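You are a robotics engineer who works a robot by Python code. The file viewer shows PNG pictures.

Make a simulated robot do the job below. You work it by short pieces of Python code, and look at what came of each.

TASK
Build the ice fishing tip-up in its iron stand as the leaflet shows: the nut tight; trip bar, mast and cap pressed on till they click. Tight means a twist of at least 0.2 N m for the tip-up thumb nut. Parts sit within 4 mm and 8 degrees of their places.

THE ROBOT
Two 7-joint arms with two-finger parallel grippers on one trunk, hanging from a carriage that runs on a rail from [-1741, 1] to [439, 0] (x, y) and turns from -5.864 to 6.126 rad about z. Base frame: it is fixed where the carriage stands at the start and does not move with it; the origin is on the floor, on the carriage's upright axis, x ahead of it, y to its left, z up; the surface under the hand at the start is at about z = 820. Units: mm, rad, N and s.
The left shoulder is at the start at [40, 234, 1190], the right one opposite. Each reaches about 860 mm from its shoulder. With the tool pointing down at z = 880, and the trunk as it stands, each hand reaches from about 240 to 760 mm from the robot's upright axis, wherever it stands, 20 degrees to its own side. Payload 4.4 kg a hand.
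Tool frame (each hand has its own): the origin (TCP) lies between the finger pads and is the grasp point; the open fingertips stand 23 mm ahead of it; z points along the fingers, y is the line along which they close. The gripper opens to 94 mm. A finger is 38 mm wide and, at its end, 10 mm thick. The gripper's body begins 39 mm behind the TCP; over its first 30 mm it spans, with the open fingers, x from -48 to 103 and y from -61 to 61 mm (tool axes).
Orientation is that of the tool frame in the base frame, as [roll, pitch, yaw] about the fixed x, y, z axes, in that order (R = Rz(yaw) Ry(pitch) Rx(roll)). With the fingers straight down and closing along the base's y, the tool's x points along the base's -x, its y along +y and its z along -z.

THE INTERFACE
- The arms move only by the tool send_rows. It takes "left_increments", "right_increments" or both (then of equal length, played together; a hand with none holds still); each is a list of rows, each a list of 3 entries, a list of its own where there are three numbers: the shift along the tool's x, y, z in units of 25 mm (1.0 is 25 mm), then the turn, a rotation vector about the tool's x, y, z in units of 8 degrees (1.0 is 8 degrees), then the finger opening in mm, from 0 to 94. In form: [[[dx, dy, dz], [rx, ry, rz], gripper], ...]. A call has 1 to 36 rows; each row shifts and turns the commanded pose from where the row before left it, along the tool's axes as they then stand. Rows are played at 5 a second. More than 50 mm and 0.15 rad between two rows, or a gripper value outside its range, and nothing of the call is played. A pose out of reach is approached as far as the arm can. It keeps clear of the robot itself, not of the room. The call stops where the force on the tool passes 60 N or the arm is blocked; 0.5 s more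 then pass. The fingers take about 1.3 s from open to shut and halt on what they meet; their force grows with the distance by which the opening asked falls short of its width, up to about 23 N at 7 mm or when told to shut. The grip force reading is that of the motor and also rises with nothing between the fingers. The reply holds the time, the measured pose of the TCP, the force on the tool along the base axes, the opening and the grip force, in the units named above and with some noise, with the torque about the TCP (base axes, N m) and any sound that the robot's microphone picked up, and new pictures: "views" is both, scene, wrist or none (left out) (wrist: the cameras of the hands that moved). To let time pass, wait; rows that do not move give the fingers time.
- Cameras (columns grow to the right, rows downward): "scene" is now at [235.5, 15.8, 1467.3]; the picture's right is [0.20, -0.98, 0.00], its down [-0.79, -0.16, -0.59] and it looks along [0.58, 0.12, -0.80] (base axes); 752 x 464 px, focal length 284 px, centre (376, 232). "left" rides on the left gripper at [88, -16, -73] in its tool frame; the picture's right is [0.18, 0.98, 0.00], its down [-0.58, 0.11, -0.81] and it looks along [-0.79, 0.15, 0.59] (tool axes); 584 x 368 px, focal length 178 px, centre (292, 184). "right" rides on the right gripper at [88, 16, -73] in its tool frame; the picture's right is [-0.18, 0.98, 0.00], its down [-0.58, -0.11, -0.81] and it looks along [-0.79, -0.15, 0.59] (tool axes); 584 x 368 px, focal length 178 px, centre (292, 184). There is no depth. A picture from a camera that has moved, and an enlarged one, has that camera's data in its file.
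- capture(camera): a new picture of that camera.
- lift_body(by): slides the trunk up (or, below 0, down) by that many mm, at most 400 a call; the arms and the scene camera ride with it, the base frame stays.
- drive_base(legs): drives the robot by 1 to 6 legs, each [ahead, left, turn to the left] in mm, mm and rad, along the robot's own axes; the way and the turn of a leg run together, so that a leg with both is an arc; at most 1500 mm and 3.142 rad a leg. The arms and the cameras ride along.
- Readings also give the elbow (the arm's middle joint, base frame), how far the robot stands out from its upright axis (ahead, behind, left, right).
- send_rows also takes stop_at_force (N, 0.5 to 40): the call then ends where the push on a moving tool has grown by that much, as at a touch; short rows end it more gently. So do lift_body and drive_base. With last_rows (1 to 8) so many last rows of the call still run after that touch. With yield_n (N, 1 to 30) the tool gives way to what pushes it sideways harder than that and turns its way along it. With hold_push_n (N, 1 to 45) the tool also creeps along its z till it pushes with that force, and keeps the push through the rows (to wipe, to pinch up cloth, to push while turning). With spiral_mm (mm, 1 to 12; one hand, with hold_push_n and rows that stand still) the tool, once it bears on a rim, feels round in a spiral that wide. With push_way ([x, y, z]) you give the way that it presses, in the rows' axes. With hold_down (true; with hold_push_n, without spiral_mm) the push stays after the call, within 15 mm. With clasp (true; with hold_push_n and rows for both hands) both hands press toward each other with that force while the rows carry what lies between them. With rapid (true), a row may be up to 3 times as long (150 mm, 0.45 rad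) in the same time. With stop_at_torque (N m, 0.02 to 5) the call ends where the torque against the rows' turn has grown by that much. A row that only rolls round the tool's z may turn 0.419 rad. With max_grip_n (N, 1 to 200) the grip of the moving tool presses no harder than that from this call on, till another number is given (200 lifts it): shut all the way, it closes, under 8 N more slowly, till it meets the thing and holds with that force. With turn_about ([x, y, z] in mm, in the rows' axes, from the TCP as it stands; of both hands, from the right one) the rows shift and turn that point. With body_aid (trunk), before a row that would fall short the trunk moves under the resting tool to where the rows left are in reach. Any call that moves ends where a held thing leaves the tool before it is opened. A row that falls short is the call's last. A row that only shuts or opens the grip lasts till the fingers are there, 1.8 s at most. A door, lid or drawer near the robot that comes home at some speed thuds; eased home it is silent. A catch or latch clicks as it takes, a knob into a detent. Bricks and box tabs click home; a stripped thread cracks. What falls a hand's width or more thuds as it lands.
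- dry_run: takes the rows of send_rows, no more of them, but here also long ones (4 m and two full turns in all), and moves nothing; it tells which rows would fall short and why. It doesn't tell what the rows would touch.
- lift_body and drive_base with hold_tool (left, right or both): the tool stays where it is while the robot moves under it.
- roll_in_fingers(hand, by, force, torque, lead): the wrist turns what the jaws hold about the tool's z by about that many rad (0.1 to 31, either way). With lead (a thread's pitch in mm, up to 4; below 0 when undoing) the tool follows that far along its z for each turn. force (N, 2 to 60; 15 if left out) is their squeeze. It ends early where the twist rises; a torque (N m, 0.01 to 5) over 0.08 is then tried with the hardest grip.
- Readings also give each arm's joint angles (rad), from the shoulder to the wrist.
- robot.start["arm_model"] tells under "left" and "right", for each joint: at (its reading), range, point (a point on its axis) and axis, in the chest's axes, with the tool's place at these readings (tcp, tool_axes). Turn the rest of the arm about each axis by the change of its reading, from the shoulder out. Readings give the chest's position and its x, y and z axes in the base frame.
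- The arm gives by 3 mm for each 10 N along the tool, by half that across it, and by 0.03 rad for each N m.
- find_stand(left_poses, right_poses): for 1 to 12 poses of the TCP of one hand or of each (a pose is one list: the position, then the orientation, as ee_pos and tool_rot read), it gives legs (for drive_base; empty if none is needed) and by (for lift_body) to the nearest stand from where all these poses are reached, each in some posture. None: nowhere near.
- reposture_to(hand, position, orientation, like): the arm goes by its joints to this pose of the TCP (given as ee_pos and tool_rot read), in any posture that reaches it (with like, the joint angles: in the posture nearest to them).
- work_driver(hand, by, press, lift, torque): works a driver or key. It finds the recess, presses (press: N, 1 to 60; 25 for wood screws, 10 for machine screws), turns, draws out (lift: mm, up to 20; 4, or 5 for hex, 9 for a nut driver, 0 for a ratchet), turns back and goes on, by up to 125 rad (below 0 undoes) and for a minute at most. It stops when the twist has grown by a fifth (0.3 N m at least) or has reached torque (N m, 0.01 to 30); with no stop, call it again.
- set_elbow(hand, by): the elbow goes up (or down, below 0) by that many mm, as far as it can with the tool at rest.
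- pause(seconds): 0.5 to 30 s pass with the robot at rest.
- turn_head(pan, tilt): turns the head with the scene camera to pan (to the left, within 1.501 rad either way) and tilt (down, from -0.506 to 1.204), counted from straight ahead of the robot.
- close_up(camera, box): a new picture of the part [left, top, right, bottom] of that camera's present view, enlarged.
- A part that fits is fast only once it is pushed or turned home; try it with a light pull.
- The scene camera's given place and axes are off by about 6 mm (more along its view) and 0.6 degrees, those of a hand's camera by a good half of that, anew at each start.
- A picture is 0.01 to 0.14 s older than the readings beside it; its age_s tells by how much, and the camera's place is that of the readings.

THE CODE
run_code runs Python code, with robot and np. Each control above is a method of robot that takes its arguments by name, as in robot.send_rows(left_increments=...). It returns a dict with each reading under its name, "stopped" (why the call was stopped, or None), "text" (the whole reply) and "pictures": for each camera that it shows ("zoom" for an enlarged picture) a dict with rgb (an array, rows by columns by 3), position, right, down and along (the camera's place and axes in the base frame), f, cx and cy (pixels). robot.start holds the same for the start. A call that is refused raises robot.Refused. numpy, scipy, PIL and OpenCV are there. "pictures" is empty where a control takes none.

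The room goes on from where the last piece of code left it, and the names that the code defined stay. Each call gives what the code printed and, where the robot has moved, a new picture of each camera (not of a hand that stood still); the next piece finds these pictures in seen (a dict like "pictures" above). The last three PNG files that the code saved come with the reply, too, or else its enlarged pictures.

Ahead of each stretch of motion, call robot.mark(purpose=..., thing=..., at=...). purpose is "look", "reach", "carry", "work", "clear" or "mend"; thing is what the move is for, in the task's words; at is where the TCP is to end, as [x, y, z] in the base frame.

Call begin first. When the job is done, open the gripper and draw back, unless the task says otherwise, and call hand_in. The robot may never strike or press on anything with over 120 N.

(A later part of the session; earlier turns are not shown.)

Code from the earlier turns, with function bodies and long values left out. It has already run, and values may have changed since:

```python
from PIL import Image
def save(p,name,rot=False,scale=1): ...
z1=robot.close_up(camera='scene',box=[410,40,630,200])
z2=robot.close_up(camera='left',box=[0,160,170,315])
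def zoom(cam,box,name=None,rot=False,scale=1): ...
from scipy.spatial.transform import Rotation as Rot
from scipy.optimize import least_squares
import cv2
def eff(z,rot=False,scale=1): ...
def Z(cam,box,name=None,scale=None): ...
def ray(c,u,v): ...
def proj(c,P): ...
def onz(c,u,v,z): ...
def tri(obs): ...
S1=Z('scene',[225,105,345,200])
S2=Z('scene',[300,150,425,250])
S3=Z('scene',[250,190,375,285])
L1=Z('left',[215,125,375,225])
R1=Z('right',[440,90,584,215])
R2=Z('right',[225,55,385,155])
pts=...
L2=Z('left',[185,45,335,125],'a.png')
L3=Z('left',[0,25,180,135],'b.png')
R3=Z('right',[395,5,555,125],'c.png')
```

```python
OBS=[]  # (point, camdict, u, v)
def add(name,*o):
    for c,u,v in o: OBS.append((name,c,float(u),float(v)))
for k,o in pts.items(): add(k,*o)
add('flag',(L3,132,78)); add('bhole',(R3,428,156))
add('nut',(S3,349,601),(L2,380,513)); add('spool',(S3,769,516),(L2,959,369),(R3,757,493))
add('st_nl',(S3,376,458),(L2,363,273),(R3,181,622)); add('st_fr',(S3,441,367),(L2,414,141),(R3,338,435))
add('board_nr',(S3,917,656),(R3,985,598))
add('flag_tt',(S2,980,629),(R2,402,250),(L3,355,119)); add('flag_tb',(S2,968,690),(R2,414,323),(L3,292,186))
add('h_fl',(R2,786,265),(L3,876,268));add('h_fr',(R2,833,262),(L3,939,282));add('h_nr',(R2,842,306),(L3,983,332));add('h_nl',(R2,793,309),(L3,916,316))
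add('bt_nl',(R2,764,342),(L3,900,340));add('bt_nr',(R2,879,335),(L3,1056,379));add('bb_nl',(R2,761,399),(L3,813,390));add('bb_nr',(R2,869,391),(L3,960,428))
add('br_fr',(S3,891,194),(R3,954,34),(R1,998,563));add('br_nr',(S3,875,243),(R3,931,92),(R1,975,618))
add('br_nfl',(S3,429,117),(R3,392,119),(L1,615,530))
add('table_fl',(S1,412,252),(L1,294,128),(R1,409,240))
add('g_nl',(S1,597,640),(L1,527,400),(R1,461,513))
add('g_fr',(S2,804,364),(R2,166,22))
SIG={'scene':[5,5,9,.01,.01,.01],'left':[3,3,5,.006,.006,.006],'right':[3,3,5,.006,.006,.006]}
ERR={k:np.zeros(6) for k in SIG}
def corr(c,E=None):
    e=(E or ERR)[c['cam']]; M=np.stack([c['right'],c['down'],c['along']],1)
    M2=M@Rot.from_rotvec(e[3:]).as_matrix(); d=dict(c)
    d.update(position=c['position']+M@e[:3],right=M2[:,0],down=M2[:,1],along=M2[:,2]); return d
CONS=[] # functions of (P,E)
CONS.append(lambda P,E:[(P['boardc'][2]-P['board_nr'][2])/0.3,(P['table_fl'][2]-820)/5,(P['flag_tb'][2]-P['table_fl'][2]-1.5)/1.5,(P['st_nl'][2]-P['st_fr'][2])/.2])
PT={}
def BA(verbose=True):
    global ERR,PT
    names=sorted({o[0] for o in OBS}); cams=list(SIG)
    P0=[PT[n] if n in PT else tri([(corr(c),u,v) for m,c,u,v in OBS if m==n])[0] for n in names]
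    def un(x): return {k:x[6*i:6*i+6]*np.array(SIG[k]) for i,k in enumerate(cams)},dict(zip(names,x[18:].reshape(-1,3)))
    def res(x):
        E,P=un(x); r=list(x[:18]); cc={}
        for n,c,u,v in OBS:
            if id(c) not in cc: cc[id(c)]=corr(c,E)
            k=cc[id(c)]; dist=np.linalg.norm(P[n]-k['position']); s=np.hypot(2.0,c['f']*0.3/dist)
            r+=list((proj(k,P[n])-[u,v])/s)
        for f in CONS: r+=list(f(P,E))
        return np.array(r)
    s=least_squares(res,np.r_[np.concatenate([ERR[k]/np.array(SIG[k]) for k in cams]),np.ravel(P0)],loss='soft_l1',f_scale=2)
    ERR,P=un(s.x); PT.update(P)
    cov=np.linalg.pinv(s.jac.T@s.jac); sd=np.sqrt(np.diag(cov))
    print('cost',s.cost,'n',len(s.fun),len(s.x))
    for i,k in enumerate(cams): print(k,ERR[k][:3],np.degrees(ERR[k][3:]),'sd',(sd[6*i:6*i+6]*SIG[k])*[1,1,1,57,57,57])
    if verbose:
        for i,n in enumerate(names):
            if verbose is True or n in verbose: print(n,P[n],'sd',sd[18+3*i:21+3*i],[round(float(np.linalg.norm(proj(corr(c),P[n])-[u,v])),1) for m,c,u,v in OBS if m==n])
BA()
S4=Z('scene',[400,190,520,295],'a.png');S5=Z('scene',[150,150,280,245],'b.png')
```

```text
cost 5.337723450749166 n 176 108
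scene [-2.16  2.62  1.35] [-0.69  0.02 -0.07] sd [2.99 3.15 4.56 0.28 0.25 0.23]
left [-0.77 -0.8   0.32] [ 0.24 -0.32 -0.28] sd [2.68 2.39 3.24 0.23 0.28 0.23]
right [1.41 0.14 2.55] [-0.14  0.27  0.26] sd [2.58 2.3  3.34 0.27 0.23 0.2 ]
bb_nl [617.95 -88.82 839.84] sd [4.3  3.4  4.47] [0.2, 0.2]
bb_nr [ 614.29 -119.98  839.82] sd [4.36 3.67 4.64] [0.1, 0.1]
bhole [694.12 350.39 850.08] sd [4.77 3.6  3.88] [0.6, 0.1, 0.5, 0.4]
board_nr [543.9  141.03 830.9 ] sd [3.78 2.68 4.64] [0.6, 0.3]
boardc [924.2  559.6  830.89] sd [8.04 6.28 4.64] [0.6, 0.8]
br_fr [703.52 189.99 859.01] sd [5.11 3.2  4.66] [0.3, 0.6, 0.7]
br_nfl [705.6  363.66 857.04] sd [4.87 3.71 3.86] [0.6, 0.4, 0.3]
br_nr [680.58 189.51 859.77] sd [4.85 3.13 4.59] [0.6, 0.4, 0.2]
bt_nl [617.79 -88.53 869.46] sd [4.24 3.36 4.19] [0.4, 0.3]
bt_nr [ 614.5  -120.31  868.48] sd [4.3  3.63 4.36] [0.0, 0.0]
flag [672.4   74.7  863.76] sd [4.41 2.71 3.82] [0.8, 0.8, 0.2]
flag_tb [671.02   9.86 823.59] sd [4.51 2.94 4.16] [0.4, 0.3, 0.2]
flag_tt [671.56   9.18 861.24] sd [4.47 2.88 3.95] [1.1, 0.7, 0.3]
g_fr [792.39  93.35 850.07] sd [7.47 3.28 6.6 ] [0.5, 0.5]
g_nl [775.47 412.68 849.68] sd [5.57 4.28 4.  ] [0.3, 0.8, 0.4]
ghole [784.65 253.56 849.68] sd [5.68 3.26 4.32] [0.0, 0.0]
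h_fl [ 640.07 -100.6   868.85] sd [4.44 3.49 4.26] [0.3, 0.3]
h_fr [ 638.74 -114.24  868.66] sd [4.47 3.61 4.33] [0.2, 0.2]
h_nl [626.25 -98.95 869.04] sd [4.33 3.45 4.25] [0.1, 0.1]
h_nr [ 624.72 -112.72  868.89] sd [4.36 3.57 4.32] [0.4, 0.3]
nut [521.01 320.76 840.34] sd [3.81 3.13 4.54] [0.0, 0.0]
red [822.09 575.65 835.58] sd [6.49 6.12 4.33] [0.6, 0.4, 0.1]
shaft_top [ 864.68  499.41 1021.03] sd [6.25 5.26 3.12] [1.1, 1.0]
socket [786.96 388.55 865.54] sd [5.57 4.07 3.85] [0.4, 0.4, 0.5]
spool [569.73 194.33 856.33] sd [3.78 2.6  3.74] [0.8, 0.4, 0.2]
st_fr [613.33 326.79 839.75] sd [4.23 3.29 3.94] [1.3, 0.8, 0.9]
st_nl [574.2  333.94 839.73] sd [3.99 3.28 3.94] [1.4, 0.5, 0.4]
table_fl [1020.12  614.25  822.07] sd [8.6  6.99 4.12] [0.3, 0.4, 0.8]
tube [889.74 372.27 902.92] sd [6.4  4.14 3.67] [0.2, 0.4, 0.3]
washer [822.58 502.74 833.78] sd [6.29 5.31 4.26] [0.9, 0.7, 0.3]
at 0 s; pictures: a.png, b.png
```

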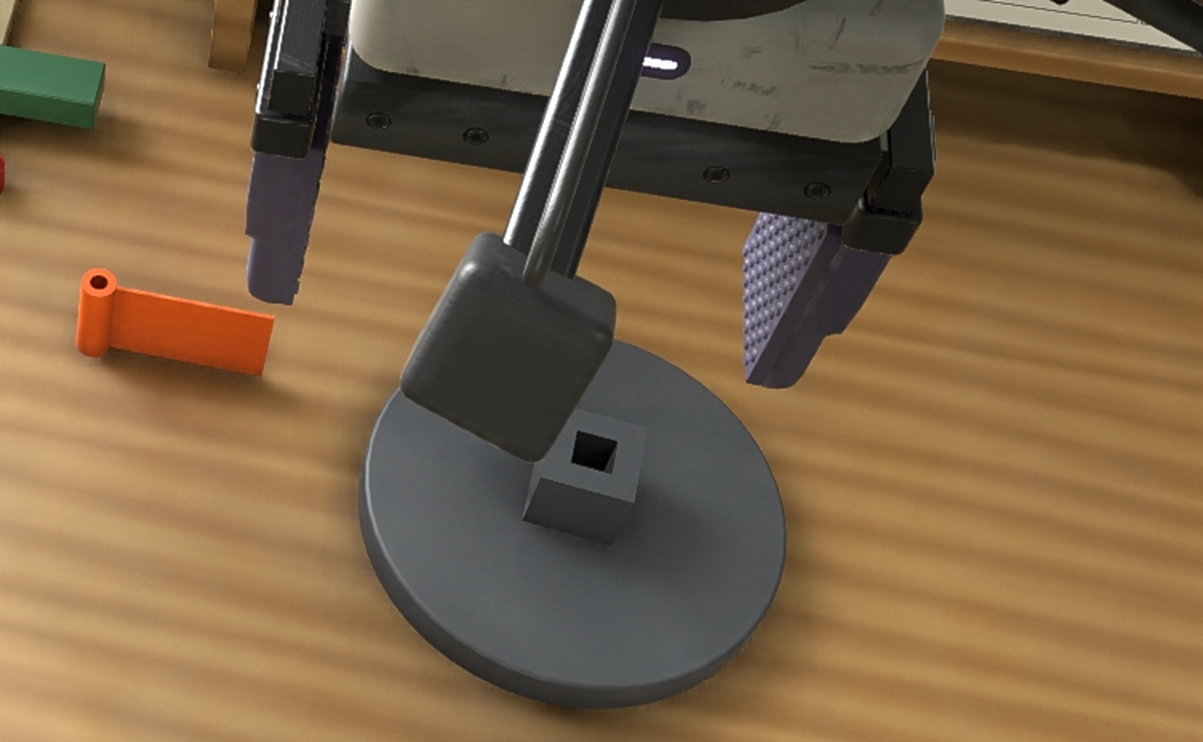

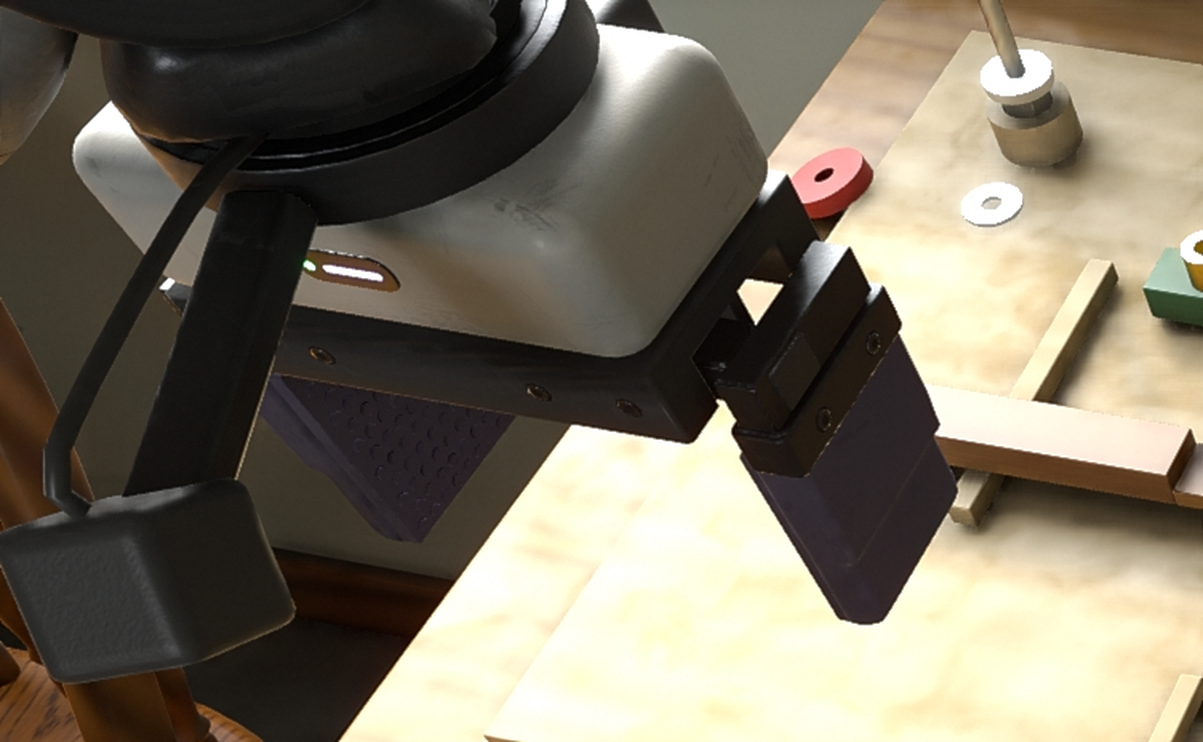

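```python
L4=Z('left',[130,95,450,285],'a.png');R4=Z('right',[150,95,490,285],'b.png')
for n,c in (('a.png',L4),('b.png',R4)):
    Image.fromarray((255*(c['rgb']/255.)**0.6).astype(np.uint8)).save(n)
```

```text
at 0 s; pictures: a.png, b.png
```

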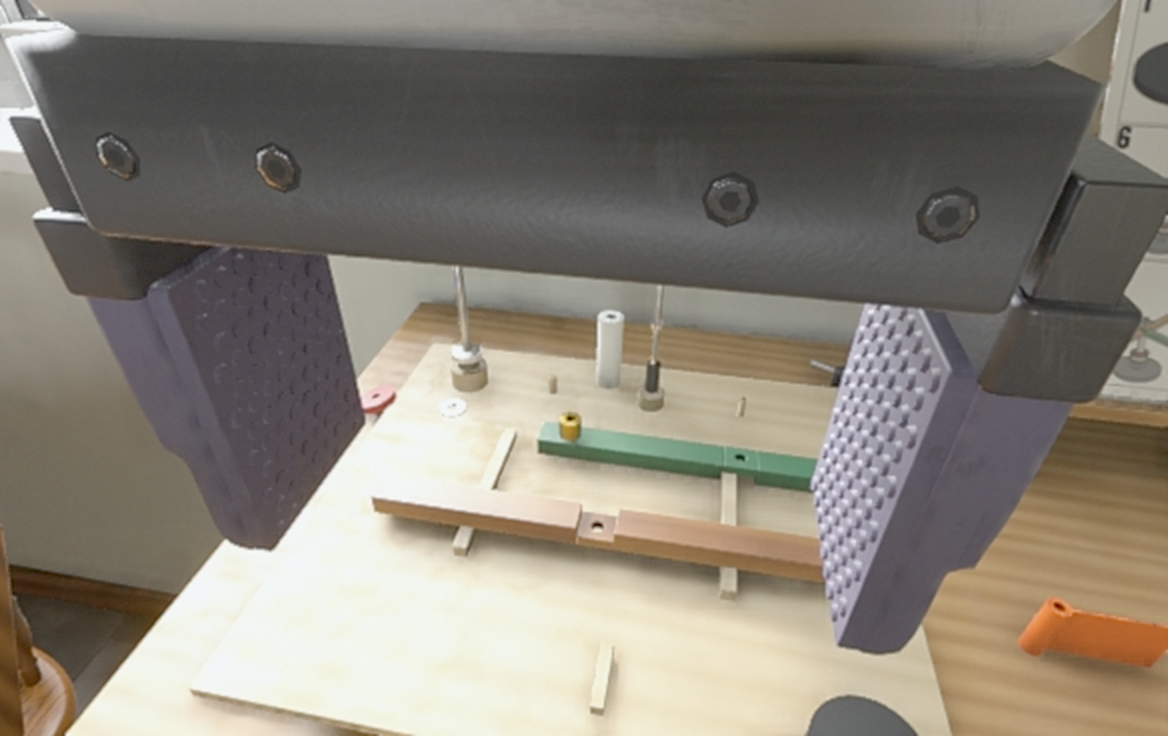

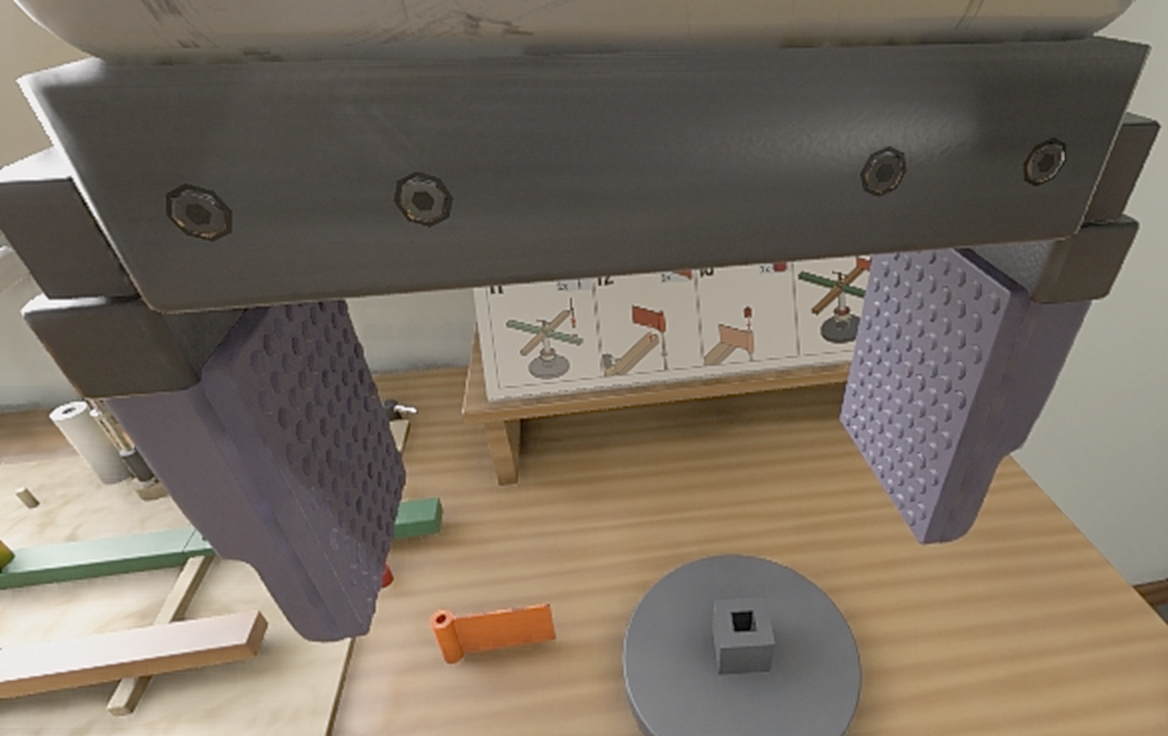

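```python
st=robot.start
def pose(r,h): return np.array(r[h+'_ee_pos'],float),Rot.from_euler('xyz',r[h+'_tool_rot']).as_matrix()
for i,p in enumerate([(117,157),(277,167),(730,199),(947,214)]): add('Ls%d'%i,(L4,*p))
for i,p in zip((1,2,3),[(321,354),(538,392),(628,408)]): add('Ls%d'%i,(S5,*p))
for i,p in enumerate([(199,212),(423,199),(883,171),(1045,162)]): add('Rs%d'%i,(R4,*p))
for i,p in enumerate([(378,120),(475,135),(716,174),(817,190)]): add('Rs%d'%i,(S4,*p))
pL0,RL0=pose(st,'left');pR0,RR0=pose(st,'right')
PT['Ls0']=pL0+RL0@[24,40,-47]
add('Lf_n',(L4,838,645));add('Lf_f',(L4,811,487));add('Rf_n',(R4,922,542),(S4,746,382));add('Rf_f',(R4,840,419))
add('Lg_f',(L4,365,422));add('Rg_f',(R4,406,480))
for h,p,R in (('L',pL0,RL0),('R',pR0,RR0)):
    PT[h+'f_n']=p+R@[19,-47,23];PT[h+'f_f']=p+R@[-19,-47,23];PT[h+'g_f']=p+R@[-19,47,23]
add('h_fl',(S4,577,430));add('h_fr',(S4,617,440));add('h_nr',(S4,612,474));add('h_nl',(S4,571,463));add('bt_nr',(S4,635,503));add('bb_nl',(S4,523,519));add('bb_nr',(S4,612,544))
def tl(P,n):
    p,R=(pL0,RL0) if n[0]=='L' else (pR0,RR0); return R.T@(P[n]-p)
def c_screw(P,E):
    r=[]
    for h in 'LR':
        s=[tl(P,h+'s%d'%i) for i in range(4)]
        r+=[(s[0][1]+s[3][1])/.3,(s[1][1]+s[2][1]-s[0][1]-s[3][1])/.05]+[(s[i][k]-s[0][k])/.08 for i in(1,2,3) for k in (0,2)]
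        n,f,g=tl(P,h+'f_n'),tl(P,h+'f_f'),tl(P,h+'g_f')
        r+=[(n[2]-23)/.7,(f[2]-n[2])/.4,(g[2]-f[2])/.4,(n[0]+f[0])/.7,(f[0]-g[0])/.4,(n[1]-f[1])/.4,(g[1]+f[1])/.6,(g[1]-f[1]-95)/1.5]
    for i in range(4): r+=list((tl(P,'Ls%d'%i)-tl(P,'Rs%d'%i))/.3)
    return r
CONS.append(c_screw)
BA()
for n in PT:
    if n[0] in 'LR': print(n,tl(PT,n))
```

```text
cost 15.421588395883461 n 278 150
scene [2.02 2.87 7.78] [-0.54  0.24 -0.17] sd [1.01 1.6  1.38 0.2  0.12 0.06]
left [4.5  0.45 6.43] [ 0.35 -0.03 -0.44] sd [0.3  0.68 1.26 0.19 0.11 0.07]
right [ 5.3  -0.86  8.89] [-0.04  0.39  0.19] sd [0.27 0.69 1.24 0.2  0.1  0.07]
Lf_f [ 497.59  272.75 1091.63] sd [0.58 0.5  0.67] [3.0]
Lf_n [ 461.56  272.56 1091.67] sd [0.53 0.52 0.6 ] [1.1]
Lg_f [ 497.7   368.28 1091.72] sd [0.64 0.62 0.76] [2.5]
Ls0 [ 453.43  359.83 1162.9 ] sd [0.93 0.29 1.04] [0.3]
Ls1 [ 453.44  342.14 1162.93] sd [0.93 0.23 1.04] [0.6, 1.3]
Ls2 [ 453.46  299.   1162.99] sd [0.93 0.22 1.04] [0.3, 0.2]
Ls3 [ 453.47  281.31 1163.02] sd [0.93 0.28 1.04] [0.2, 0.7]
Rf_f [ 534.13  -90.82 1109.14] sd [0.58 0.56 0.67] [2.6]
Rf_n [ 498.02  -91.01 1109.22] sd [0.52 0.56 0.6 ] [2.0, 0.4]
Rg_f [ 533.95    4.78 1109.04] sd [0.66 0.54 0.76] [2.8]
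Rs0 [ 489.96   -3.78 1180.5 ] sd [0.93 0.26 1.04] [0.7, 0.3]
Rs1 [ 489.95  -21.49 1180.47] sd [0.93 0.22 1.04] [0.8, 0.3]
Rs2 [ 489.93  -64.6  1180.41] sd [0.93 0.22 1.04] [0.9, 0.2]
Rs3 [ 489.92  -82.31 1180.38] sd [0.93 0.27 1.04] [0.3, 0.1]
bb_nl [622.69 -94.6  838.5 ] sd [1.62 0.86 1.89] [0.3, 0.1, 0.4]
bb_nr [ 618.97 -125.69  838.62] sd [1.63 0.93 1.93] [0.3, 0.3, 0.5]
bhole [699.16 343.45 847.4 ] sd [1.85 1.07 1.77] [0.5, 0.2, 0.5, 0.4]
board_nr [549.16 134.7  828.73] sd [1.65 1.01 2.7 ] [0.6, 0.3]
boardc [928.02 550.99 828.71] sd [4.23 2.56 2.71] [0.6, 0.8]
br_fr [708.57 183.62 856.52] sd [2.72 1.59 3.1 ] [0.3, 0.6, 0.7]
br_nfl [710.59 356.67 854.32] sd [1.92 1.13 1.84] [1.0, 0.5, 0.4]
br_nr [685.65 183.14 857.28] sd [2.5  1.54 2.98] [0.6, 0.4, 0.2]
bt_nl [622.45 -94.21 868.01] sd [1.59 0.96 1.89] [0.4, 0.3]
bt_nr [ 619.25 -126.2   866.98] sd [1.57 0.9  1.85] [1.0, 0.1, 1.1]
flag [677.3   68.59 861.7 ] sd [1.62 0.72 1.73] [0.9, 0.7, 0.2]
flag_tb [675.82   3.8  822.  ] sd [1.7  0.82 1.89] [0.5, 0.2, 0.2]
flag_tt [676.27   3.24 859.57] sd [1.65 0.76 1.8 ] [1.6, 1.1, 0.3]
g_fr [798.02  87.31 847.2 ] sd [5.36 1.51 5.39] [0.5, 0.4]
g_nl [780.18 405.3  847.11] sd [2.3  1.41 2.07] [0.4, 0.8, 0.3]
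ghole [789.32 246.8  847.53] sd [2.75 1.   2.63] [0.1, 0.1]
h_fl [ 644.5  -106.07  867.66] sd [1.62 0.87 1.84] [0.6, 0.2, 0.5]
h_fr [ 643.19 -119.74  867.53] sd [1.63 0.9  1.86] [0.3, 0.1, 0.2]
h_nl [ 630.77 -104.53  867.66] sd [1.58 0.85 1.82] [0.3, 0.4, 0.9]
h_nr [ 629.27 -118.37  867.5 ] sd [1.59 0.88 1.84] [0.2, 0.5, 0.7]
nut [527.09 314.39 836.22] sd [1.61 0.81 2.48] [0.1, 0.1]
red [826.39 567.08 833.07] sd [2.8  2.23 2.37] [0.7, 0.4, 0.2]
shaft_top [ 868.99  492.3  1017.71] sd [2.52 2.06 1.94] [0.5, 0.5]
socket [791.67 381.36 862.93] sd [2.27 1.32 2.01] [0.3, 0.4, 0.4]
spool [575.12 188.16 853.49] sd [1.42 0.66 1.49] [0.7, 0.3, 0.2]
st_fr [618.66 320.09 836.89] sd [1.65 0.83 1.58] [1.8, 0.9, 1.0]
st_nl [579.61 327.23 836.88] sd [1.55 0.81 1.58] [1.8, 1.0, 0.3]
table_fl [1023.21  604.84  820.32] sd [3.7  2.61 2.17] [0.4, 0.8, 0.6]
tube [894.11 365.17 900.41] sd [2.63 1.38 2.11] [0.0, 0.3, 0.3]
washer [826.99 494.68 831.34] sd [2.71 1.91 2.32] [1.0, 0.8, 0.3]
Ls0 [ 26.15  39.27 -48.36]
Lf_n [ 18.06 -47.89  23.01]
Lf_f [-17.97 -47.73  23.04]
Lg_f [-18.13  47.8   22.8 ]
Rf_n [ 18.05 -48.05  22.81]
Rf_f [-18.06 -47.84  22.88]
Rg_f [-17.83  47.76  23.14]
Ls1 [ 26.14  21.58 -48.37]
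Ls2 [ 26.15 -21.57 -48.36]
Ls3 [ 26.15 -39.25 -48.36]
Rs0 [ 26.16  39.28 -48.34]
Rs1 [ 26.16  21.57 -48.34]
Rs2 [ 26.16 -21.54 -48.34]
Rs3 [ 26.16 -39.25 -48.34]
at 0 s; pictures: none, as the robot has not moved
```

```python
AM=st['arm_model']
def fk(h,q,full=False):
    m=AM[h];T=np.eye(4);ps=[]
    for i in range(7):
        a=np.array(m['axis'][i]);a=a/np.linalg.norm(a);p=np.array(m['point'][i])
        ps.append(T[:3,:3]@p+T[:3,3])
        R=cv2.Rodrigues(a*(q[i]-m['at'][i]))[0];A=np.eye(4);A[:3,:3]=R;A[:3,3]=p-R@p;T=T@A
    p=T[:3,:3]@np.array(m['tcp'])+T[:3,3];R=T[:3,:3]@np.array(m['tool_axes']).T
    return (p,R,ps) if full else (p,R)
R0=np.diag([-1.,1,-1])
def Rz(d): return Rot.from_euler('z',d,degrees=True).as_matrix()
def Ry(d): return Rot.from_euler('y',d,degrees=True).as_matrix()
def Rx(d): return Rot.from_euler('x',d,degrees=True).as_matrix()
def ori(yaw=0,tilt=0,roll=0): return Rz(yaw)@Rx(roll)@Ry(-tilt)@R0   # tilt>0: fingers lean away from camera side
def ik(h,p,R,base,q0=None):
    bx,hd,bz=base; B=Rz(np.degrees(hd)); pc=B.T@(np.array(p,float)-[bx,0,bz]);Rc=B.T@R
    rg=np.array(AM[h]['range']); q0=np.clip(np.array(AM[h]['at']) if q0 is None else q0,rg[:,0]+.01,rg[:,1]-.01)
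    def res(q):
        a,b=fk(h,q); mg=np.minimum(q-rg[:,0],rg[:,1]-q)
        return np.r_[a-pc,300*cv2.Rodrigues(b@Rc.T)[0].ravel(),0.3*(q-q0),3*np.maximum(0,.35-mg)]
    s=least_squares(res,q0,bounds=(rg[:,0],rg[:,1]),max_nfev=60);q=s.x
    return q,np.linalg.norm(s.fun[:6]),np.minimum(q-rg[:,0],rg[:,1]-q).min(),B@fk(h,q,True)[2][3]+[bx,0,bz]
print(ori(0,30)[:,2])
tests=[('shaft',[869,492,985],ori(0)),('shaftup',[869,492,1050],ori(0)),('place',[637,-112,1040],ori(-6)),('spool',[575,188,858],ori(-20,36)),('spoolhi',[637,-112,1075],ori(-20,36)),('spoollo',[637,-112,900],ori(-20,36)),('red',[826,567,850],ori(0,36)),('tube',[894,365,905],ori(0)),('tubehi',[637,-112,1120],ori(-6)),('brown',[699,343,862],ori(-90)),('green',[789,247,855],ori(-90)),('greenhi',[637,-112,1070],ori(-96)),('washer',[827,495,852],ori(0)),('nut',[527,314,846],ori(0)),('trip',[935,140,850],ori(0))]
for base in [(230,0.2,1190),(270,0.1,1190),(270,0.1,1250),(300,0,1250)]:
    print(base);q=None
    for n,p,R in tests:
        q,e,m,el=ik('left',p,R,base,q);print('  ',n,q,round(e,1),round(m,2),el.round())
def cur(cam): 
    c=eff(robot.capture(camera=cam)['pictures'][cam],cam!='scene');c['cam']=cam;return c
def ZP(cam,P,mm,name=None,scale=None):
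    c=cur(cam);k=corr(c);u,v=proj(k,P);H,W=c['rgb'].shape[:2]
    if cam!='scene':u,v=W-u,H-v
    hh=max(mm*c['f']/((np.array(P)-k['position'])@k['along'])/2,H/16);hw=hh*W/H
    u=np.clip(u,hw,W-hw);v=np.clip(v,hh,H-hh)
    return Z(cam,[u-hw,v-hh,u+hw,v+hh],name,scale)
S6=ZP('scene',[845,530,845],100,'a.png');L6=ZP('left',[845,530,845],100,'b.png');R6=ZP('right',[845,530,845],100,'c.png')
```

```text
[ 0.5   0.   -0.87]
(230, 0.2, 1190)
   shaft [ 1.39  0.35 -0.97  0.46  1.02 -1.64 -0.17] 0.0 0.37 [ 552.  412. 1141.]
   shaftup [ 1.52  0.39 -1.22  0.48  1.25 -1.69 -0.13] 0.0 0.32 [ 551.  420. 1184.]
   place [ 1.58 -0.18 -1.54  1.56  1.58 -1.6   1.44] 0.0 0.22 [ 598.  213. 1194.]
   spool [ 0.99  0.82 -1.68  2.35  0.35 -1.19  1.16] 0.0 0.17 [ 398.  532. 1036.]
   spoolhi [ 1.68 -0.1  -1.61  1.92  1.03 -1.44  1.53] 0.0 0.3 [ 596.  243. 1229.]
   spoollo [ 1.34 -0.11 -1.84  1.82  0.64 -1.35  1.57] 0.0 0.29 [ 587.  239. 1097.]
   red [ 1.18  0.83 -1.5   1.03  1.45 -0.62  0.01] 0.0 0.99 [ 423.  539. 1087.]
   tube [ 1.39  0.22 -1.57  0.49  1.52 -1.4   0.08] 0.0 0.46 [ 572.  359. 1124.]
   tubehi [ 1.79 -0.18 -1.53  1.53  1.79 -1.58  1.41] 0.0 0.22 [ 589.  211. 1271.]
   brown [ 1.19  0.78 -1.49  1.68  1.28 -1.41 -0.86] 0.0 0.6 [ 437.  528. 1085.]
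   green [ 1.27  0.43 -1.58  1.32  1.34 -1.38 -0.86] 0.0 0.63 [ 528.  431. 1086.]
   greenhi [ 1.68 -0.18 -1.56  1.56  1.68 -1.56 -0.14] 0.0 0.22 [ 595.  212. 1231.]
   washer [ 1.25  0.51 -1.4   0.69  1.39 -1.36 -0.03] 0.0 0.65 [ 511.  456. 1087.]
   nut [ 1.06  1.04 -1.59  2.24  1.08 -1.38  1.05] 0.0 0.27 [ 346.  576. 1083.]
   trip [ 1.33 -0.24 -1.79  0.18  1.68 -1.26  0.24] 33.6 0.14 [ 584.  188. 1099.]
(270, 0.1, 1190)
   shaft [ 1.3   0.77 -1.17  1.05  1.3  -1.66  0.13] 0.0 0.35 [ 543.  504. 1126.]
   shaftup [ 1.53  0.8  -1.41  1.06  1.48 -1.67  0.15] 0.0 0.34 [ 544.  511. 1183.]
   place [ 1.66 -0.08 -1.62  1.76  1.65 -1.5   1.63] 0.0 0.32 [ 660.  214. 1223.]
   spool [ 1.06  0.93 -1.89  2.5   0.17 -1.25  1.39] 0.0 0.01 [ 468.  539. 1060.]
   spoolhi [ 1.61 -0.04 -1.55  2.08  0.99 -1.63  1.65] 0.0 0.36 [ 662.  227. 1204.]
   spoollo [ 1.26 -0.03 -1.81  1.97  0.56 -1.53  1.64] 0.0 0.37 [ 642.  232. 1068.]
   red [ 1.16  1.11 -1.58  1.32  1.33 -0.54  0.24] 0.0 0.98 [ 432.  575. 1113.]
   tube [ 1.38  0.61 -1.58  1.08  1.48 -1.39  0.38] 0.0 0.61 [ 586.  456. 1127.]
   tubehi [ 1.79 -0.07 -1.51  1.73  1.79 -1.58  1.61] 0.0 0.33 [ 652.  215. 1272.]
   brown [ 1.15  1.01 -1.51  1.91  1.26 -1.37 -0.74] 0.0 0.6 [ 463.  556. 1099.]
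   green [ 1.24  0.66 -1.57  1.61  1.3  -1.38 -0.7 ] 0.0 0.63 [ 561.  471. 1087.]
   greenhi [ 1.62 -0.08 -1.5   1.76  1.63 -1.63  0.06] 0.0 0.32 [ 661.  214. 1212.]
   washer [ 1.21  0.85 -1.47  1.14  1.43 -1.32  0.19] 0.0 0.69 [ 512.  523. 1099.]
   nut [ 0.95  1.23 -1.59  2.41  0.97 -1.34  1.16] 0.0 0.1 [ 378.  590. 1100.]
   trip [ 1.29  0.08 -1.54  0.7   1.38 -1.36  0.53] 0.0 0.49 [ 646.  273. 1086.]
(270, 0.1, 1250)
   shaft [ 1.19  0.74 -1.1   1.    1.22 -1.59  0.1 ] 0.0 0.42 [ 542.  495. 1152.]
   shaftup [ 1.31  0.77 -1.16  1.05  1.3  -1.67  0.13] 0.0 0.34 [ 543.  505. 1188.]
   place [ 1.47 -0.08 -1.62  1.75  1.47 -1.55  1.63] 0.0 0.32 [ 660.  214. 1213.]
   spool [ 1.01  0.88 -2.    2.36  0.02 -1.16  1.47] 0.0 0.16 [ 472.  528. 1101.]
   spoolhi [ 1.43 -0.04 -1.6   2.07  0.8  -1.66  1.62] 0.0 0.35 [ 658.  228. 1195.]
   spoollo [ 1.07  0.   -1.81  1.88  0.39 -1.49  1.54] 0.0 0.4 [ 612.  240. 1063.]
   red [ 1.19  1.02 -1.8   1.19  1.44 -0.36  0.21] 0.0 0.76 [ 458.  560. 1161.]
   tube [ 1.5   0.51 -2.07  0.98  1.83 -1.09  0.32] 0.0 0.49 [ 607.  429. 1210.]
   tubehi [ 1.73 -0.08 -1.62  1.76  1.72 -1.48  1.62] 0.0 0.32 [ 657.  214. 1307.]
   brown [ 1.36  0.93 -1.95  1.81  1.28 -1.08 -0.69] 0.0 0.62 [ 496.  542. 1186.]
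   green [ 1.31  0.6  -1.84  1.51  1.36 -1.15 -0.69] 0.0 0.73 [ 578.  455. 1157.]
   greenhi [ 1.52 -0.08 -1.58  1.76  1.52 -1.58  0.06] 0.0 0.32 [ 661.  214. 1232.]
   washer [ 1.12  0.79 -1.46  1.01  1.41 -1.23  0.13] 0.0 0.78 [ 521.  505. 1129.]
   nut [ 0.8   1.17 -1.58  2.29  0.85 -1.26  1.14] 0.0 0.23 [ 379.  580. 1127.]
   trip [ 1.19 -0.04 -1.46  0.42  1.3  -1.28  0.38] 0.0 0.36 [ 637.  227. 1115.]
(300, 0, 1250)
   shaft [ 0.94  0.95 -0.82  1.29  1.17 -1.67  0.19] 0.0 0.34 [ 544.  525. 1127.]
   shaftup [ 1.19  1.03 -1.07  1.33  1.34 -1.68  0.24] 0.0 0.32 [ 547.  541. 1183.]
   place [ 1.49  0.01 -1.64  1.9   1.47 -1.53  1.8 ] 0.0 0.41 [ 713.  206. 1217.]
   spool [ 0.82  1.   -1.92  2.45 -0.12 -1.24  1.49] 0.0 0.06 [ 499.  533. 1086.]
   spoolhi [ 1.54 -0.01 -1.69  2.19  0.87 -1.67  1.85] 0.0 0.32 [ 714.  201. 1234.]
   spoollo [ 1.11  0.04 -1.88  1.99  0.39 -1.58  1.72] 0.0 0.43 [ 672.  220. 1074.]
   red [ 1.42  1.2  -2.22  1.39  1.16 -0.19  0.64] 0.0 0.35 [ 495.  574. 1208.]
   tube [ 1.52  0.77 -2.04  1.29  1.68 -1.07  0.5 ] 0.0 0.52 [ 627.  475. 1220.]
   tubehi [ 1.92 -0.02 -1.78  1.91  1.84 -1.27  1.74] 0.0 0.38 [ 694.  198. 1371.]
   brown [ 1.37  1.11 -2.02  1.98  1.19 -1.04 -0.58] 0.0 0.53 [ 524.  558. 1198.]
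   green [ 1.38  0.77 -1.99  1.72  1.33 -1.06 -0.53] 0.0 0.58 [ 622.  474. 1183.]
   greenhi [ 1.57  0.01 -1.63  1.91  1.56 -1.52  0.23] 0.0 0.41 [ 715.  205. 1250.]
   washer [ 1.18  1.04 -1.68  1.27  1.5  -1.1   0.27] 0.0 0.89 [ 540.  541. 1165.]
   nut [ 0.82  1.31 -1.75  2.4   0.71 -1.16  1.3 ] 0.0 0.12 [ 430.  588. 1158.]
   trip [ 1.18  0.31 -1.54  0.98  1.3  -1.29  0.7 ] 0.0 0.71 [ 678.  318. 1110.]
at 0 s; pictures: a.png, b.png, c.png
```

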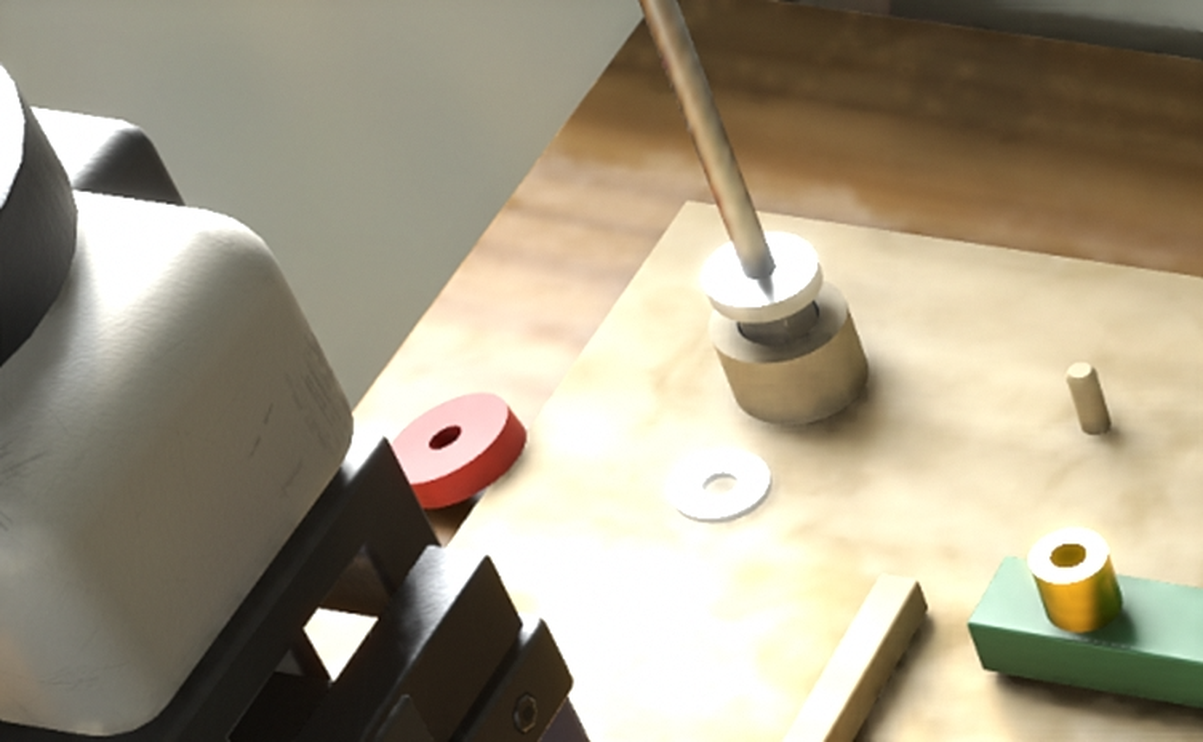

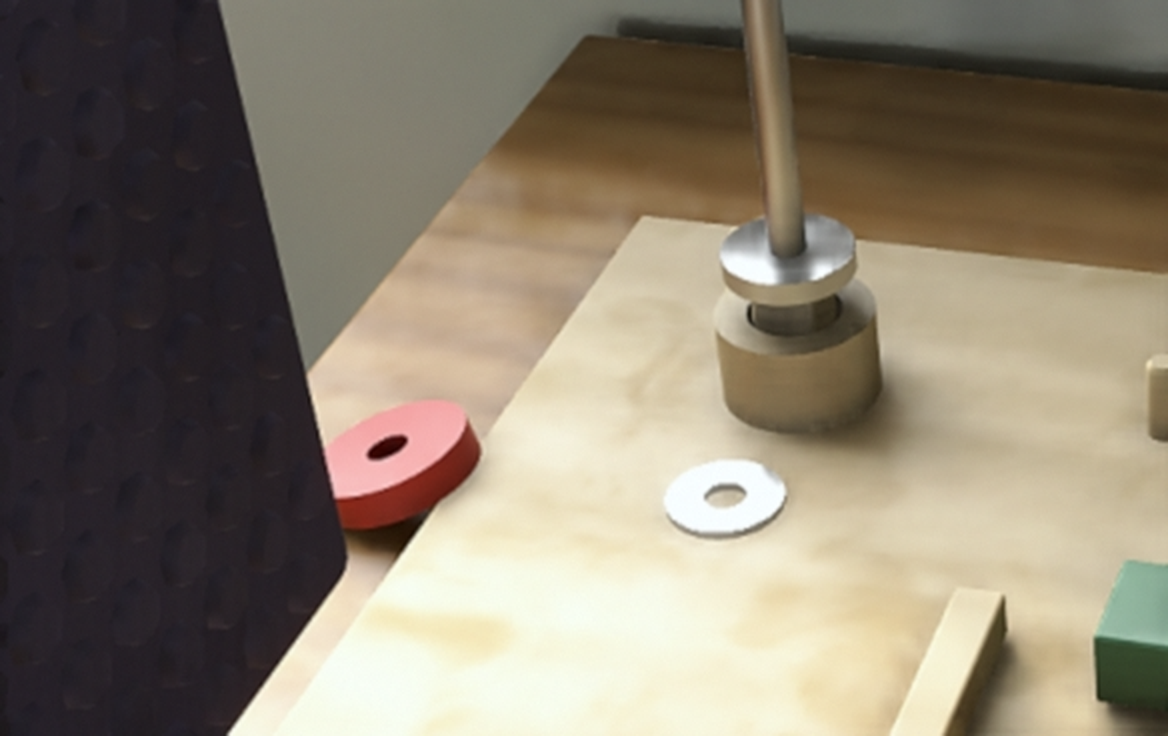

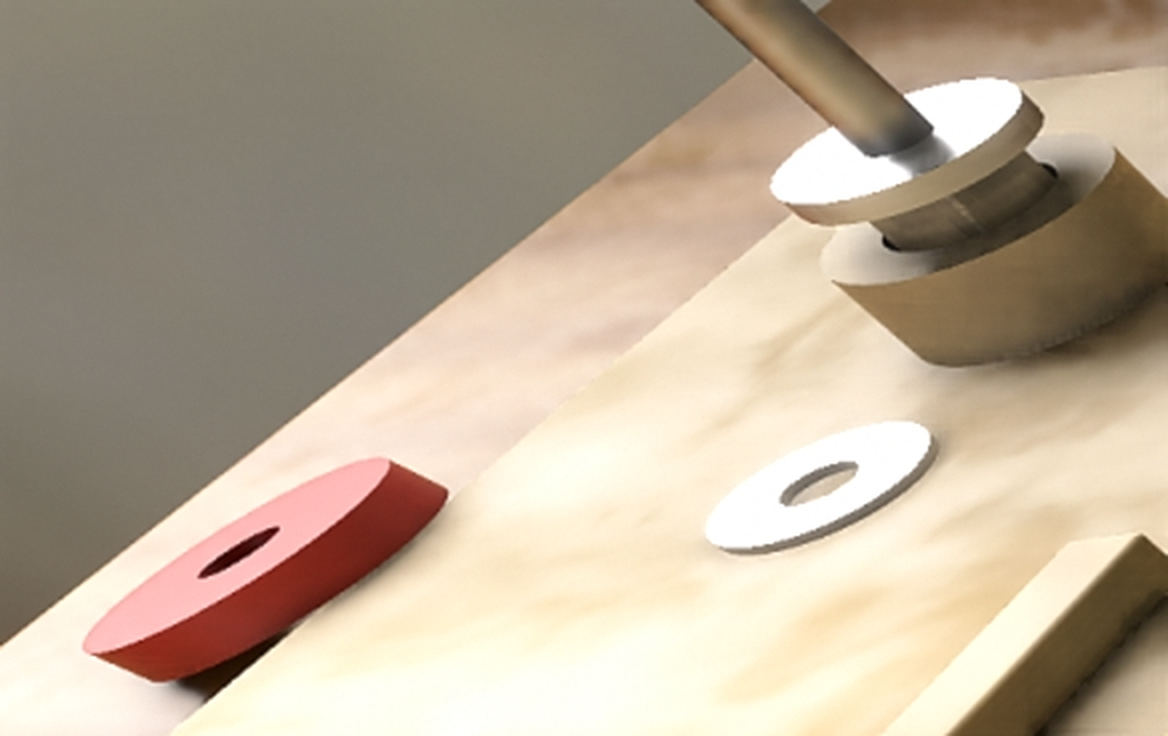

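```python
def T(*o): 
    P,r=tri([(corr(c),u,v) for c,u,v in o]); return P,r
S0=cur('scene');L0=cur('left');Rr0=cur('right')
Za=eff(z1['pictures']['zoom']);Za['cam']='scene';Zb=eff(z2['pictures']['zoom'],True);Zb['cam']='left'
print('leaflet TL',T((Za,116,29),(Zb,265,17)))
print('leaflet BL',T((Za,57,401),(R4,486,401)))
print('shelf',T((Za,36,406),(R4,464,407)))
print('sill',T((S1,626,74),(R1,520,38)))
print('chair',onz(corr(S0),45,128,950),onz(corr(S0),165,265,450),onz(corr(S0),120,150,950))
print('table',onz(corr(S0),165,268,820),onz(corr(S0),591,354,820))
print('mast collar',T((S1,847,384),(L1,766,170)),'mast black top',T((S1,864,464),(L1,760,246)))
print('trip tip',T((S2,664,92),(L1,1075,247)),T((S2,771,150),(R4,415,411)))
print('collar',T((S6,761,271),(L6,789,249),(R6,898,141)))
print('cap',onz(corr(S2),680,466,836))
base=(260,0.1,1190)
for yaw,tilt,p in [(80,20,[600,-390,1090]),(70,20,[550,-380,1100]),(90,20,[640,-400,1090]),(90,10,[640,-380,1120])]:
    print(yaw,tilt,ik('right',p,ori(yaw,tilt),base))
    R=ori(yaw,tilt);cp=p+R@[88,16,-73]
    for z in (868,1030,1100):
        d=R.T@(np.array([637,-112,z])-cp);print('   ',z,cp,np.linalg.norm(d).round(),'dep',np.degrees(np.arctan2(d[2],-d[0])).round(),'side',np.degrees(np.arcsin(d[1]/np.linalg.norm(d))).round())
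```

```text
leaflet TL (array([ 964.73,   37.02, 1177.04]), array([2.46, 2.46]))
leaflet BL (array([813.34,  38.45, 923.68]), array([0.39, 0.39]))
shelf (array([804.42,  54.81, 924.65]), array([2.24, 2.24]))
sill (array([984.35, 448.62, 954.23]), array([0.14, 0.14]))
chair [ 769.77 1131.56  950.  ] [618.22 956.78 450.  ] [727.71 840.85 950.  ]
table [471.21 605.84 820.  ] [ 474.56 -406.57  820.  ]
mast collar (array([869.01, 323.63, 912.16]), array([0.39, 0.39])) mast black top (array([868.12, 323.01, 874.7 ]), array([0.06, 0.06]))
trip tip (array([950.67, 177.18, 839.95]), array([0.07, 0.07])) (array([919.22, 123.42, 844.07]), array([0.05, 0.05]))
collar (array([867.74, 491.46, 864.88]), array([0.13, 0.08, 0.07]))
cap [746.07 125.88 836.  ]
80 20 (array([ 0.48,  1.11,  0.18,  2.51, -1.16,  2.01, -3.  ]), np.float64(134.5456648457679), np.float64(4.440892098500626e-16), array([ 458.93, -555.  , 1060.97]))
    868 [ 565.55 -493.25 1128.5 ] 467.0 dep 54.0 side -1.0
    1030 [ 565.55 -493.25 1128.5 ] 400.0 dep 34.0 side -1.0
    1100 [ 565.55 -493.25 1128.5 ] 389.0 dep 24.0 side -1.0
70 20 (array([ 0.26,  1.15,  0.46,  2.51, -1.12,  2.01, -3.  ]), np.float64(90.23047403789293), np.float64(1.3322676295501878e-15), array([ 421.24, -568.17, 1060.74]))
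    868 [ 498.14 -475.7  1138.5 ] 474.0 dep 55.0 side -1.0
    1030 [ 498.14 -475.7  1138.5 ] 404.0 dep 36.0 side -1.0
    1100 [ 498.14 -475.7  1138.5 ] 391.0 dep 26.0 side -1.0
90 20 (array([ 0.66,  1.07, -0.  ,  2.5 , -1.14,  2.01, -3.  ]), np.float64(181.7883920887829), np.float64(4.440892098500626e-16), array([ 489.53, -543.38, 1068.16]))
    868 [ 624.   -507.66 1128.5 ] 474.0 dep 53.0 side -2.0
    1030 [ 624.   -507.66 1128.5 ] 408.0 dep 34.0 side -2.0
    1100 [ 624.   -507.66 1128.5 ] 397.0 dep 24.0 side -2.0
90 10 (array([ 0.96,  1.15, -0.36,  2.5 , -1.16,  2.01, -3.  ]), np.float64(156.89625371021097), np.float64(4.440892098500626e-16), array([ 505.58, -550.4 , 1120.81]))
    868 [ 624.   -479.34 1176.61] 480.0 dep 50.0 side -2.0
    1030 [ 624.   -479.34 1176.61] 396.0 dep 32.0 side -2.0
    1100 [ 624.   -479.34 1176.61] 375.0 dep 22.0 side -2.0
at 0 s; pictures: none, as the robot has not moved
```

```python
def fkb(h,q,base):
    bx,hd,bz=base;B=Rz(np.degrees(hd));p,R,ps=fk(h,q,True);return B@p+[bx,0,bz],B@R,[B@a+[bx,0,bz] for a in ps]
rg=np.array(AM['right']['range']);q0=np.array(AM['right']['at'])
def obs_cost(q,az):
    p,R,ps=fkb('right',q,base);cp=p+R@[88,16,-73];tg=np.array([637,-112,1000.])
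    want=tg+[-340*np.cos(az),-340*np.sin(az),90]
    d=R.T@(tg-cp);dep=np.degrees(np.arctan2(d[2],-d[0]));side=np.degrees(np.arcsin(d[1]/np.linalg.norm(d)))
    mg=np.minimum(q-rg[:,0],rg[:,1]-q)
    return np.r_[(cp-want)/10,(dep-56)/3,(side+5)/5,(q-q0)/.7,np.maximum(0,.3-mg)*30]
for az in (70,85):
    s=least_squares(obs_cost,q0,args=(np.radians(az),),bounds=(rg[:,0],rg[:,1]));p,R,ps=fkb('right',s.x,base)
    print(az,s.x,s.fun[:5],'\n p',p,'cam',p+R@[88,16,-73],'elbow',ps[3],'wrist',ps[5],'\n',R,np.degrees(Rot.from_matrix(R@R0.T).as_rotvec()))
```

```text
70 [ 1.59  1.85 -2.27  2.13  0.21  1.21 -2.71] [ 0.22 -0.21  0.49  0.26  0.79] 
 p [ 553.84 -342.93 1030.51] cam [ 522.89 -433.62 1094.91] elbow [ 279.67 -601.82 1168.26] wrist [ 530.01 -496.87  986.02] 
 [[-0.39  0.91  0.15]
 [-0.2  -0.24  0.95]
 [ 0.9   0.35  0.28]] [ 97.07  56.18 -53.05]
85 [ 1.13  1.55 -1.74  1.85  0.2   1.49 -2.7 ] [ 0.24 -0.02  0.19  0.08  0.52] 
 p [ 622.5  -354.21 1030.11] cam [ 609.77 -450.93 1091.85] elbow [ 391.75 -598.1  1169.38] wrist [ 646.82 -508.09  985.7 ] 
 [[-0.43  0.89 -0.15]
 [-0.31  0.01  0.95]
 [ 0.85  0.46  0.27]] [ 88.71  62.87 -36.39]
at 0 s; pictures: none, as the robot has not moved
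```

```python
last=dict(st); GR={'left':94,'right':94}
def upd(r,h=None,quiet=False):
    last.update({k:v for k,v in r.items() if k!='pictures'})
    if not quiet:
        skip=('joint','elbow','trunk','robot x','stands','chest','head','tool_rot')
        other={'left':'right_','right':'left_'}.get(h,'@@')
        print(' | '.join(l for l in r['text'].split('\n') if not any(s in l.split(':')[0][:22] for s in skip) and not l.startswith(other)))
        for k in ([h] if h else ['left','right']):
            p,R=pose(last,k);print('   ',k,'yaw,roll,-tilt',Rot.from_matrix(R@R0.T).as_euler('ZXY',degrees=True),'q',np.array(last[k+'_joint angles']))
    return r
def plan(h,wps,v=42,w=0.125,ov=0.4,nmin=2):
    p0,Ra=pose(last,h);segs=[];p,R,g=p0,Ra,GR[h];t=0;pd=None
    for wp in wps:
        p1=np.array(wp[0],float);R1=R if len(wp)<2 or wp[1] is None else wp[1];g1=g if len(wp)<3 or wp[2] is None else wp[2]
        vv=wp[3] if len(wp)>3 else v
        rv=Rot.from_matrix(R1@R.T).as_rotvec();L=np.linalg.norm(p1-p)
        d=max(1.5*L/vv,1.5*np.linalg.norm(rv)/w,nmin,np.sqrt(L/3.))
        if pd: t-=ov*min(d,pd)
        segs.append((t,d,p1-p,rv,g1));t+=d;pd=d;p,R,g=p1,R1,g1
    return p0,Ra,segs,t,GR[h]
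def sample(pl,n):
    p0,Ra,segs,T_,g0=pl;out=[]
    for t in np.linspace(0,T_,n+1):
        p=p0.copy();R=Ra;g=g0
        for t0,d,dp,rv,g1 in segs:
            u=np.clip((t-t0)/d,0,1);s=u*u*(3-2*u);p=p+dp*s;R=Rot.from_rotvec(rv*s).as_matrix()@R
            if u>0:g=g1
        out.append((p,R,g))
    return out
def torows(S):
    return [[list(map(float,a[1].T@(b[0]-a[0])/25)),list(map(float,np.degrees(Rot.from_matrix(a[1].T@b[1]).as_rotvec())/8)),float(b[2])] for a,b in zip(S[:-1],S[1:])]
def go(left=None,right=None,dry=False,v=42,w=0.125,ov=0.4,hold=0,**kw):
    pls={h:plan(h,x,v,w,ov) for h,x in (('left',left),('right',right)) if x}
    n=int(np.ceil(max(p[3] for p in pls.values())))
    rows={h:torows(sample(p,n)) for h,p in pls.items()}
    for h in rows: rows[h]+=[[[0,0,0],[0,0,0],rows[h][-1][2]]]*hold
    if dry:
        if n+hold>36: rows={h:torows(sample(p,36)) for h,p in pls.items()}
        print(n,'rows',robot.dry_run(**{h+'_increments':r for h,r in rows.items()})['text']);return
    for i in range(0,n+hold,36):
        r=robot.send_rows(**{h+'_increments':x[i:i+36] for h,x in rows.items()},**kw)
        upd(r,list(rows)[0] if len(rows)==1 else None)
        for h in rows: GR[h]=rows[h][i:i+36][-1][2]
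        if r['stopped']: break
    return r
def grip(h,g,n=1,**kw):
    r=robot.send_rows(**{h+'_increments':[[[0,0,0],[0,0,0],g]]*n},**kw);GR[h]=g;return upd(r,h)
def mark(p,t,at): robot.mark(purpose=p,thing=t,at=[float(a) for a in at])
def V(cam,P,mm,name=None,N=800,gam=1.0,up=None,asp=1.25):
    """upright virtual view aimed at P, mm high at P"""
    P=np.array(P,float);c=cur(cam);k=corr(c);a=P-k['position'];D=np.linalg.norm(a);a/=D
    upv=np.array(up if up is not None else ([0,0,1.] if abs(a[2])<.9 else [1.,0,0]));r=np.cross(a,upv);r/=np.linalg.norm(r);d=np.cross(a,r)
    Wn=int(N*asp);v=dict(position=k['position'],along=a,right=r,down=d,f=N*D/mm,cx=Wn/2,cy=N/2)
    cs=proj(k,[P+r*sx*mm/2*asp+d*sy*mm/2 for sx,sy in((-1,0),(1,0),(0,1),(0,-1),(.8,.8),(-.8,.8),(.8,-.8),(-.8,-.8))]);H,W=c['rgb'].shape[:2]
    if cam!='scene': cs=np.array([W,H])-cs
    lo=np.maximum(cs.min(0),0);hi=np.minimum(cs.max(0),[W,H]);m=(lo+hi)/2;hs=np.maximum((hi-lo)/2,[W/14,H/14]);m=np.clip(m,hs,np.array([W,H])-hs)
    src=Z(cam,[*(m-hs),*(m+hs)],scale=1);ks=corr(src)
    uu,vv=np.meshgrid(np.arange(Wn)+.5,np.arange(N)+.5);X=k['position']+D*(a+r*((uu-Wn/2)/v['f'])[...,None]+d*((vv-N/2)/v['f'])[...,None])
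    mp=(proj(ks,X)-.5).astype(np.float32);img=cv2.remap(src['rgb'],mp[...,0],mp[...,1],cv2.INTER_CUBIC)
    if gam!=1: img=(255*(img/255.)**gam).astype(np.uint8)
    v.update(rgb=img,src=src,ks=ks,D=D)
    if name: Image.fromarray(img).save(name)
    return v
def raw(c,u,v):
    if 'src' not in c: return c,u,v
    o,d=ray(c,u,v);return (c['src'],*proj(c['ks'],o+d*c['D']))
def add(name,*o):
    for x in o: c,u,v=raw(*x);OBS.append((name,c,float(u),float(v)))
def T(*o): return tri([(corr(c),u,v) for c,u,v in [raw(*x) for x in o]])
def OZ(c,u,v,z): c,u,v=raw(c,u,v);return onz(corr(c),u,v,z)
mark('reach','tip-up shaft',[705,366,1115])
r=upd(robot.drive_base(legs=[[260,0,0.1]]));print(r['text'])
```

```text
time: 2.2 | left_ee_pos: [704.2, 368.0, 1114.5] | left_ft_force: [0.1, -0.4, -0.1] | left_moment: [0.03, 0.01, 0.04] | left_gripper_width: 93.7 | left_grip_force: 0.0 | right_ee_pos: [776.8, 8.4, 1132.2] | right_ft_force: [-0.3, -0.6, 0.4] | right_moment: [-0.05, 0.02, -0.02] | right_gripper_width: 93.8 | right_grip_force: 0.0
    left yaw,roll,-tilt [5.76 0.03 0.  ] q [ 1.27  0.97 -0.91  1.92  1.54 -2.01  0.88]
    right yaw,roll,-tilt [ 5.76 -0.02 -0.06] q [ 1.61  0.36 -1.33  1.65 -1.51  1.82 -1.84]
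time: 2.2
left_ee_pos: [704.2, 368.0, 1114.5]
left_tool_rot: [3.141, 0.0, -3.041]
left_ft_force: [0.1, -0.4, -0.1]
left_moment: [0.03, 0.01, 0.04]
left_gripper_width: 93.7
left_grip_force: 0.0
left_joint angles: [1.269, 0.97, -0.911, 1.915, 1.541, -2.011, 0.881]
left_elbow: [472.1, 551.8, 1137.2]
right_ee_pos: [776.8, 8.4, 1132.2]
right_tool_rot: [3.142, 0.001, -3.041]
right_ft_force: [-0.3, -0.6, 0.4]
right_moment: [-0.05, 0.02, -0.02]
right_gripper_width: 93.8
right_grip_force: 0.0
right_joint angles: [1.609, 0.361, -1.328, 1.646, -1.515, 1.822, -1.845]
right_elbow: [689.9, -296.0, 1212.1]
trunk travel left (down, up): [-407.0, 363.0]
robot x, y, heading: [257.8, -4.3, 0.096]
stands out: [564.0, 94.0, 612.0, 409.0]
chest position: [259.6, -0.8, 1190.5]
chest axes: [[0.9949, 0.1005, 0.0004], [-0.1005, 0.9949, 0.0], [-0.0004, 0.0, 1.0]]
head pan, tilt: [0.206, 0.934]
at 2 s; pictures: scene, right, left
```

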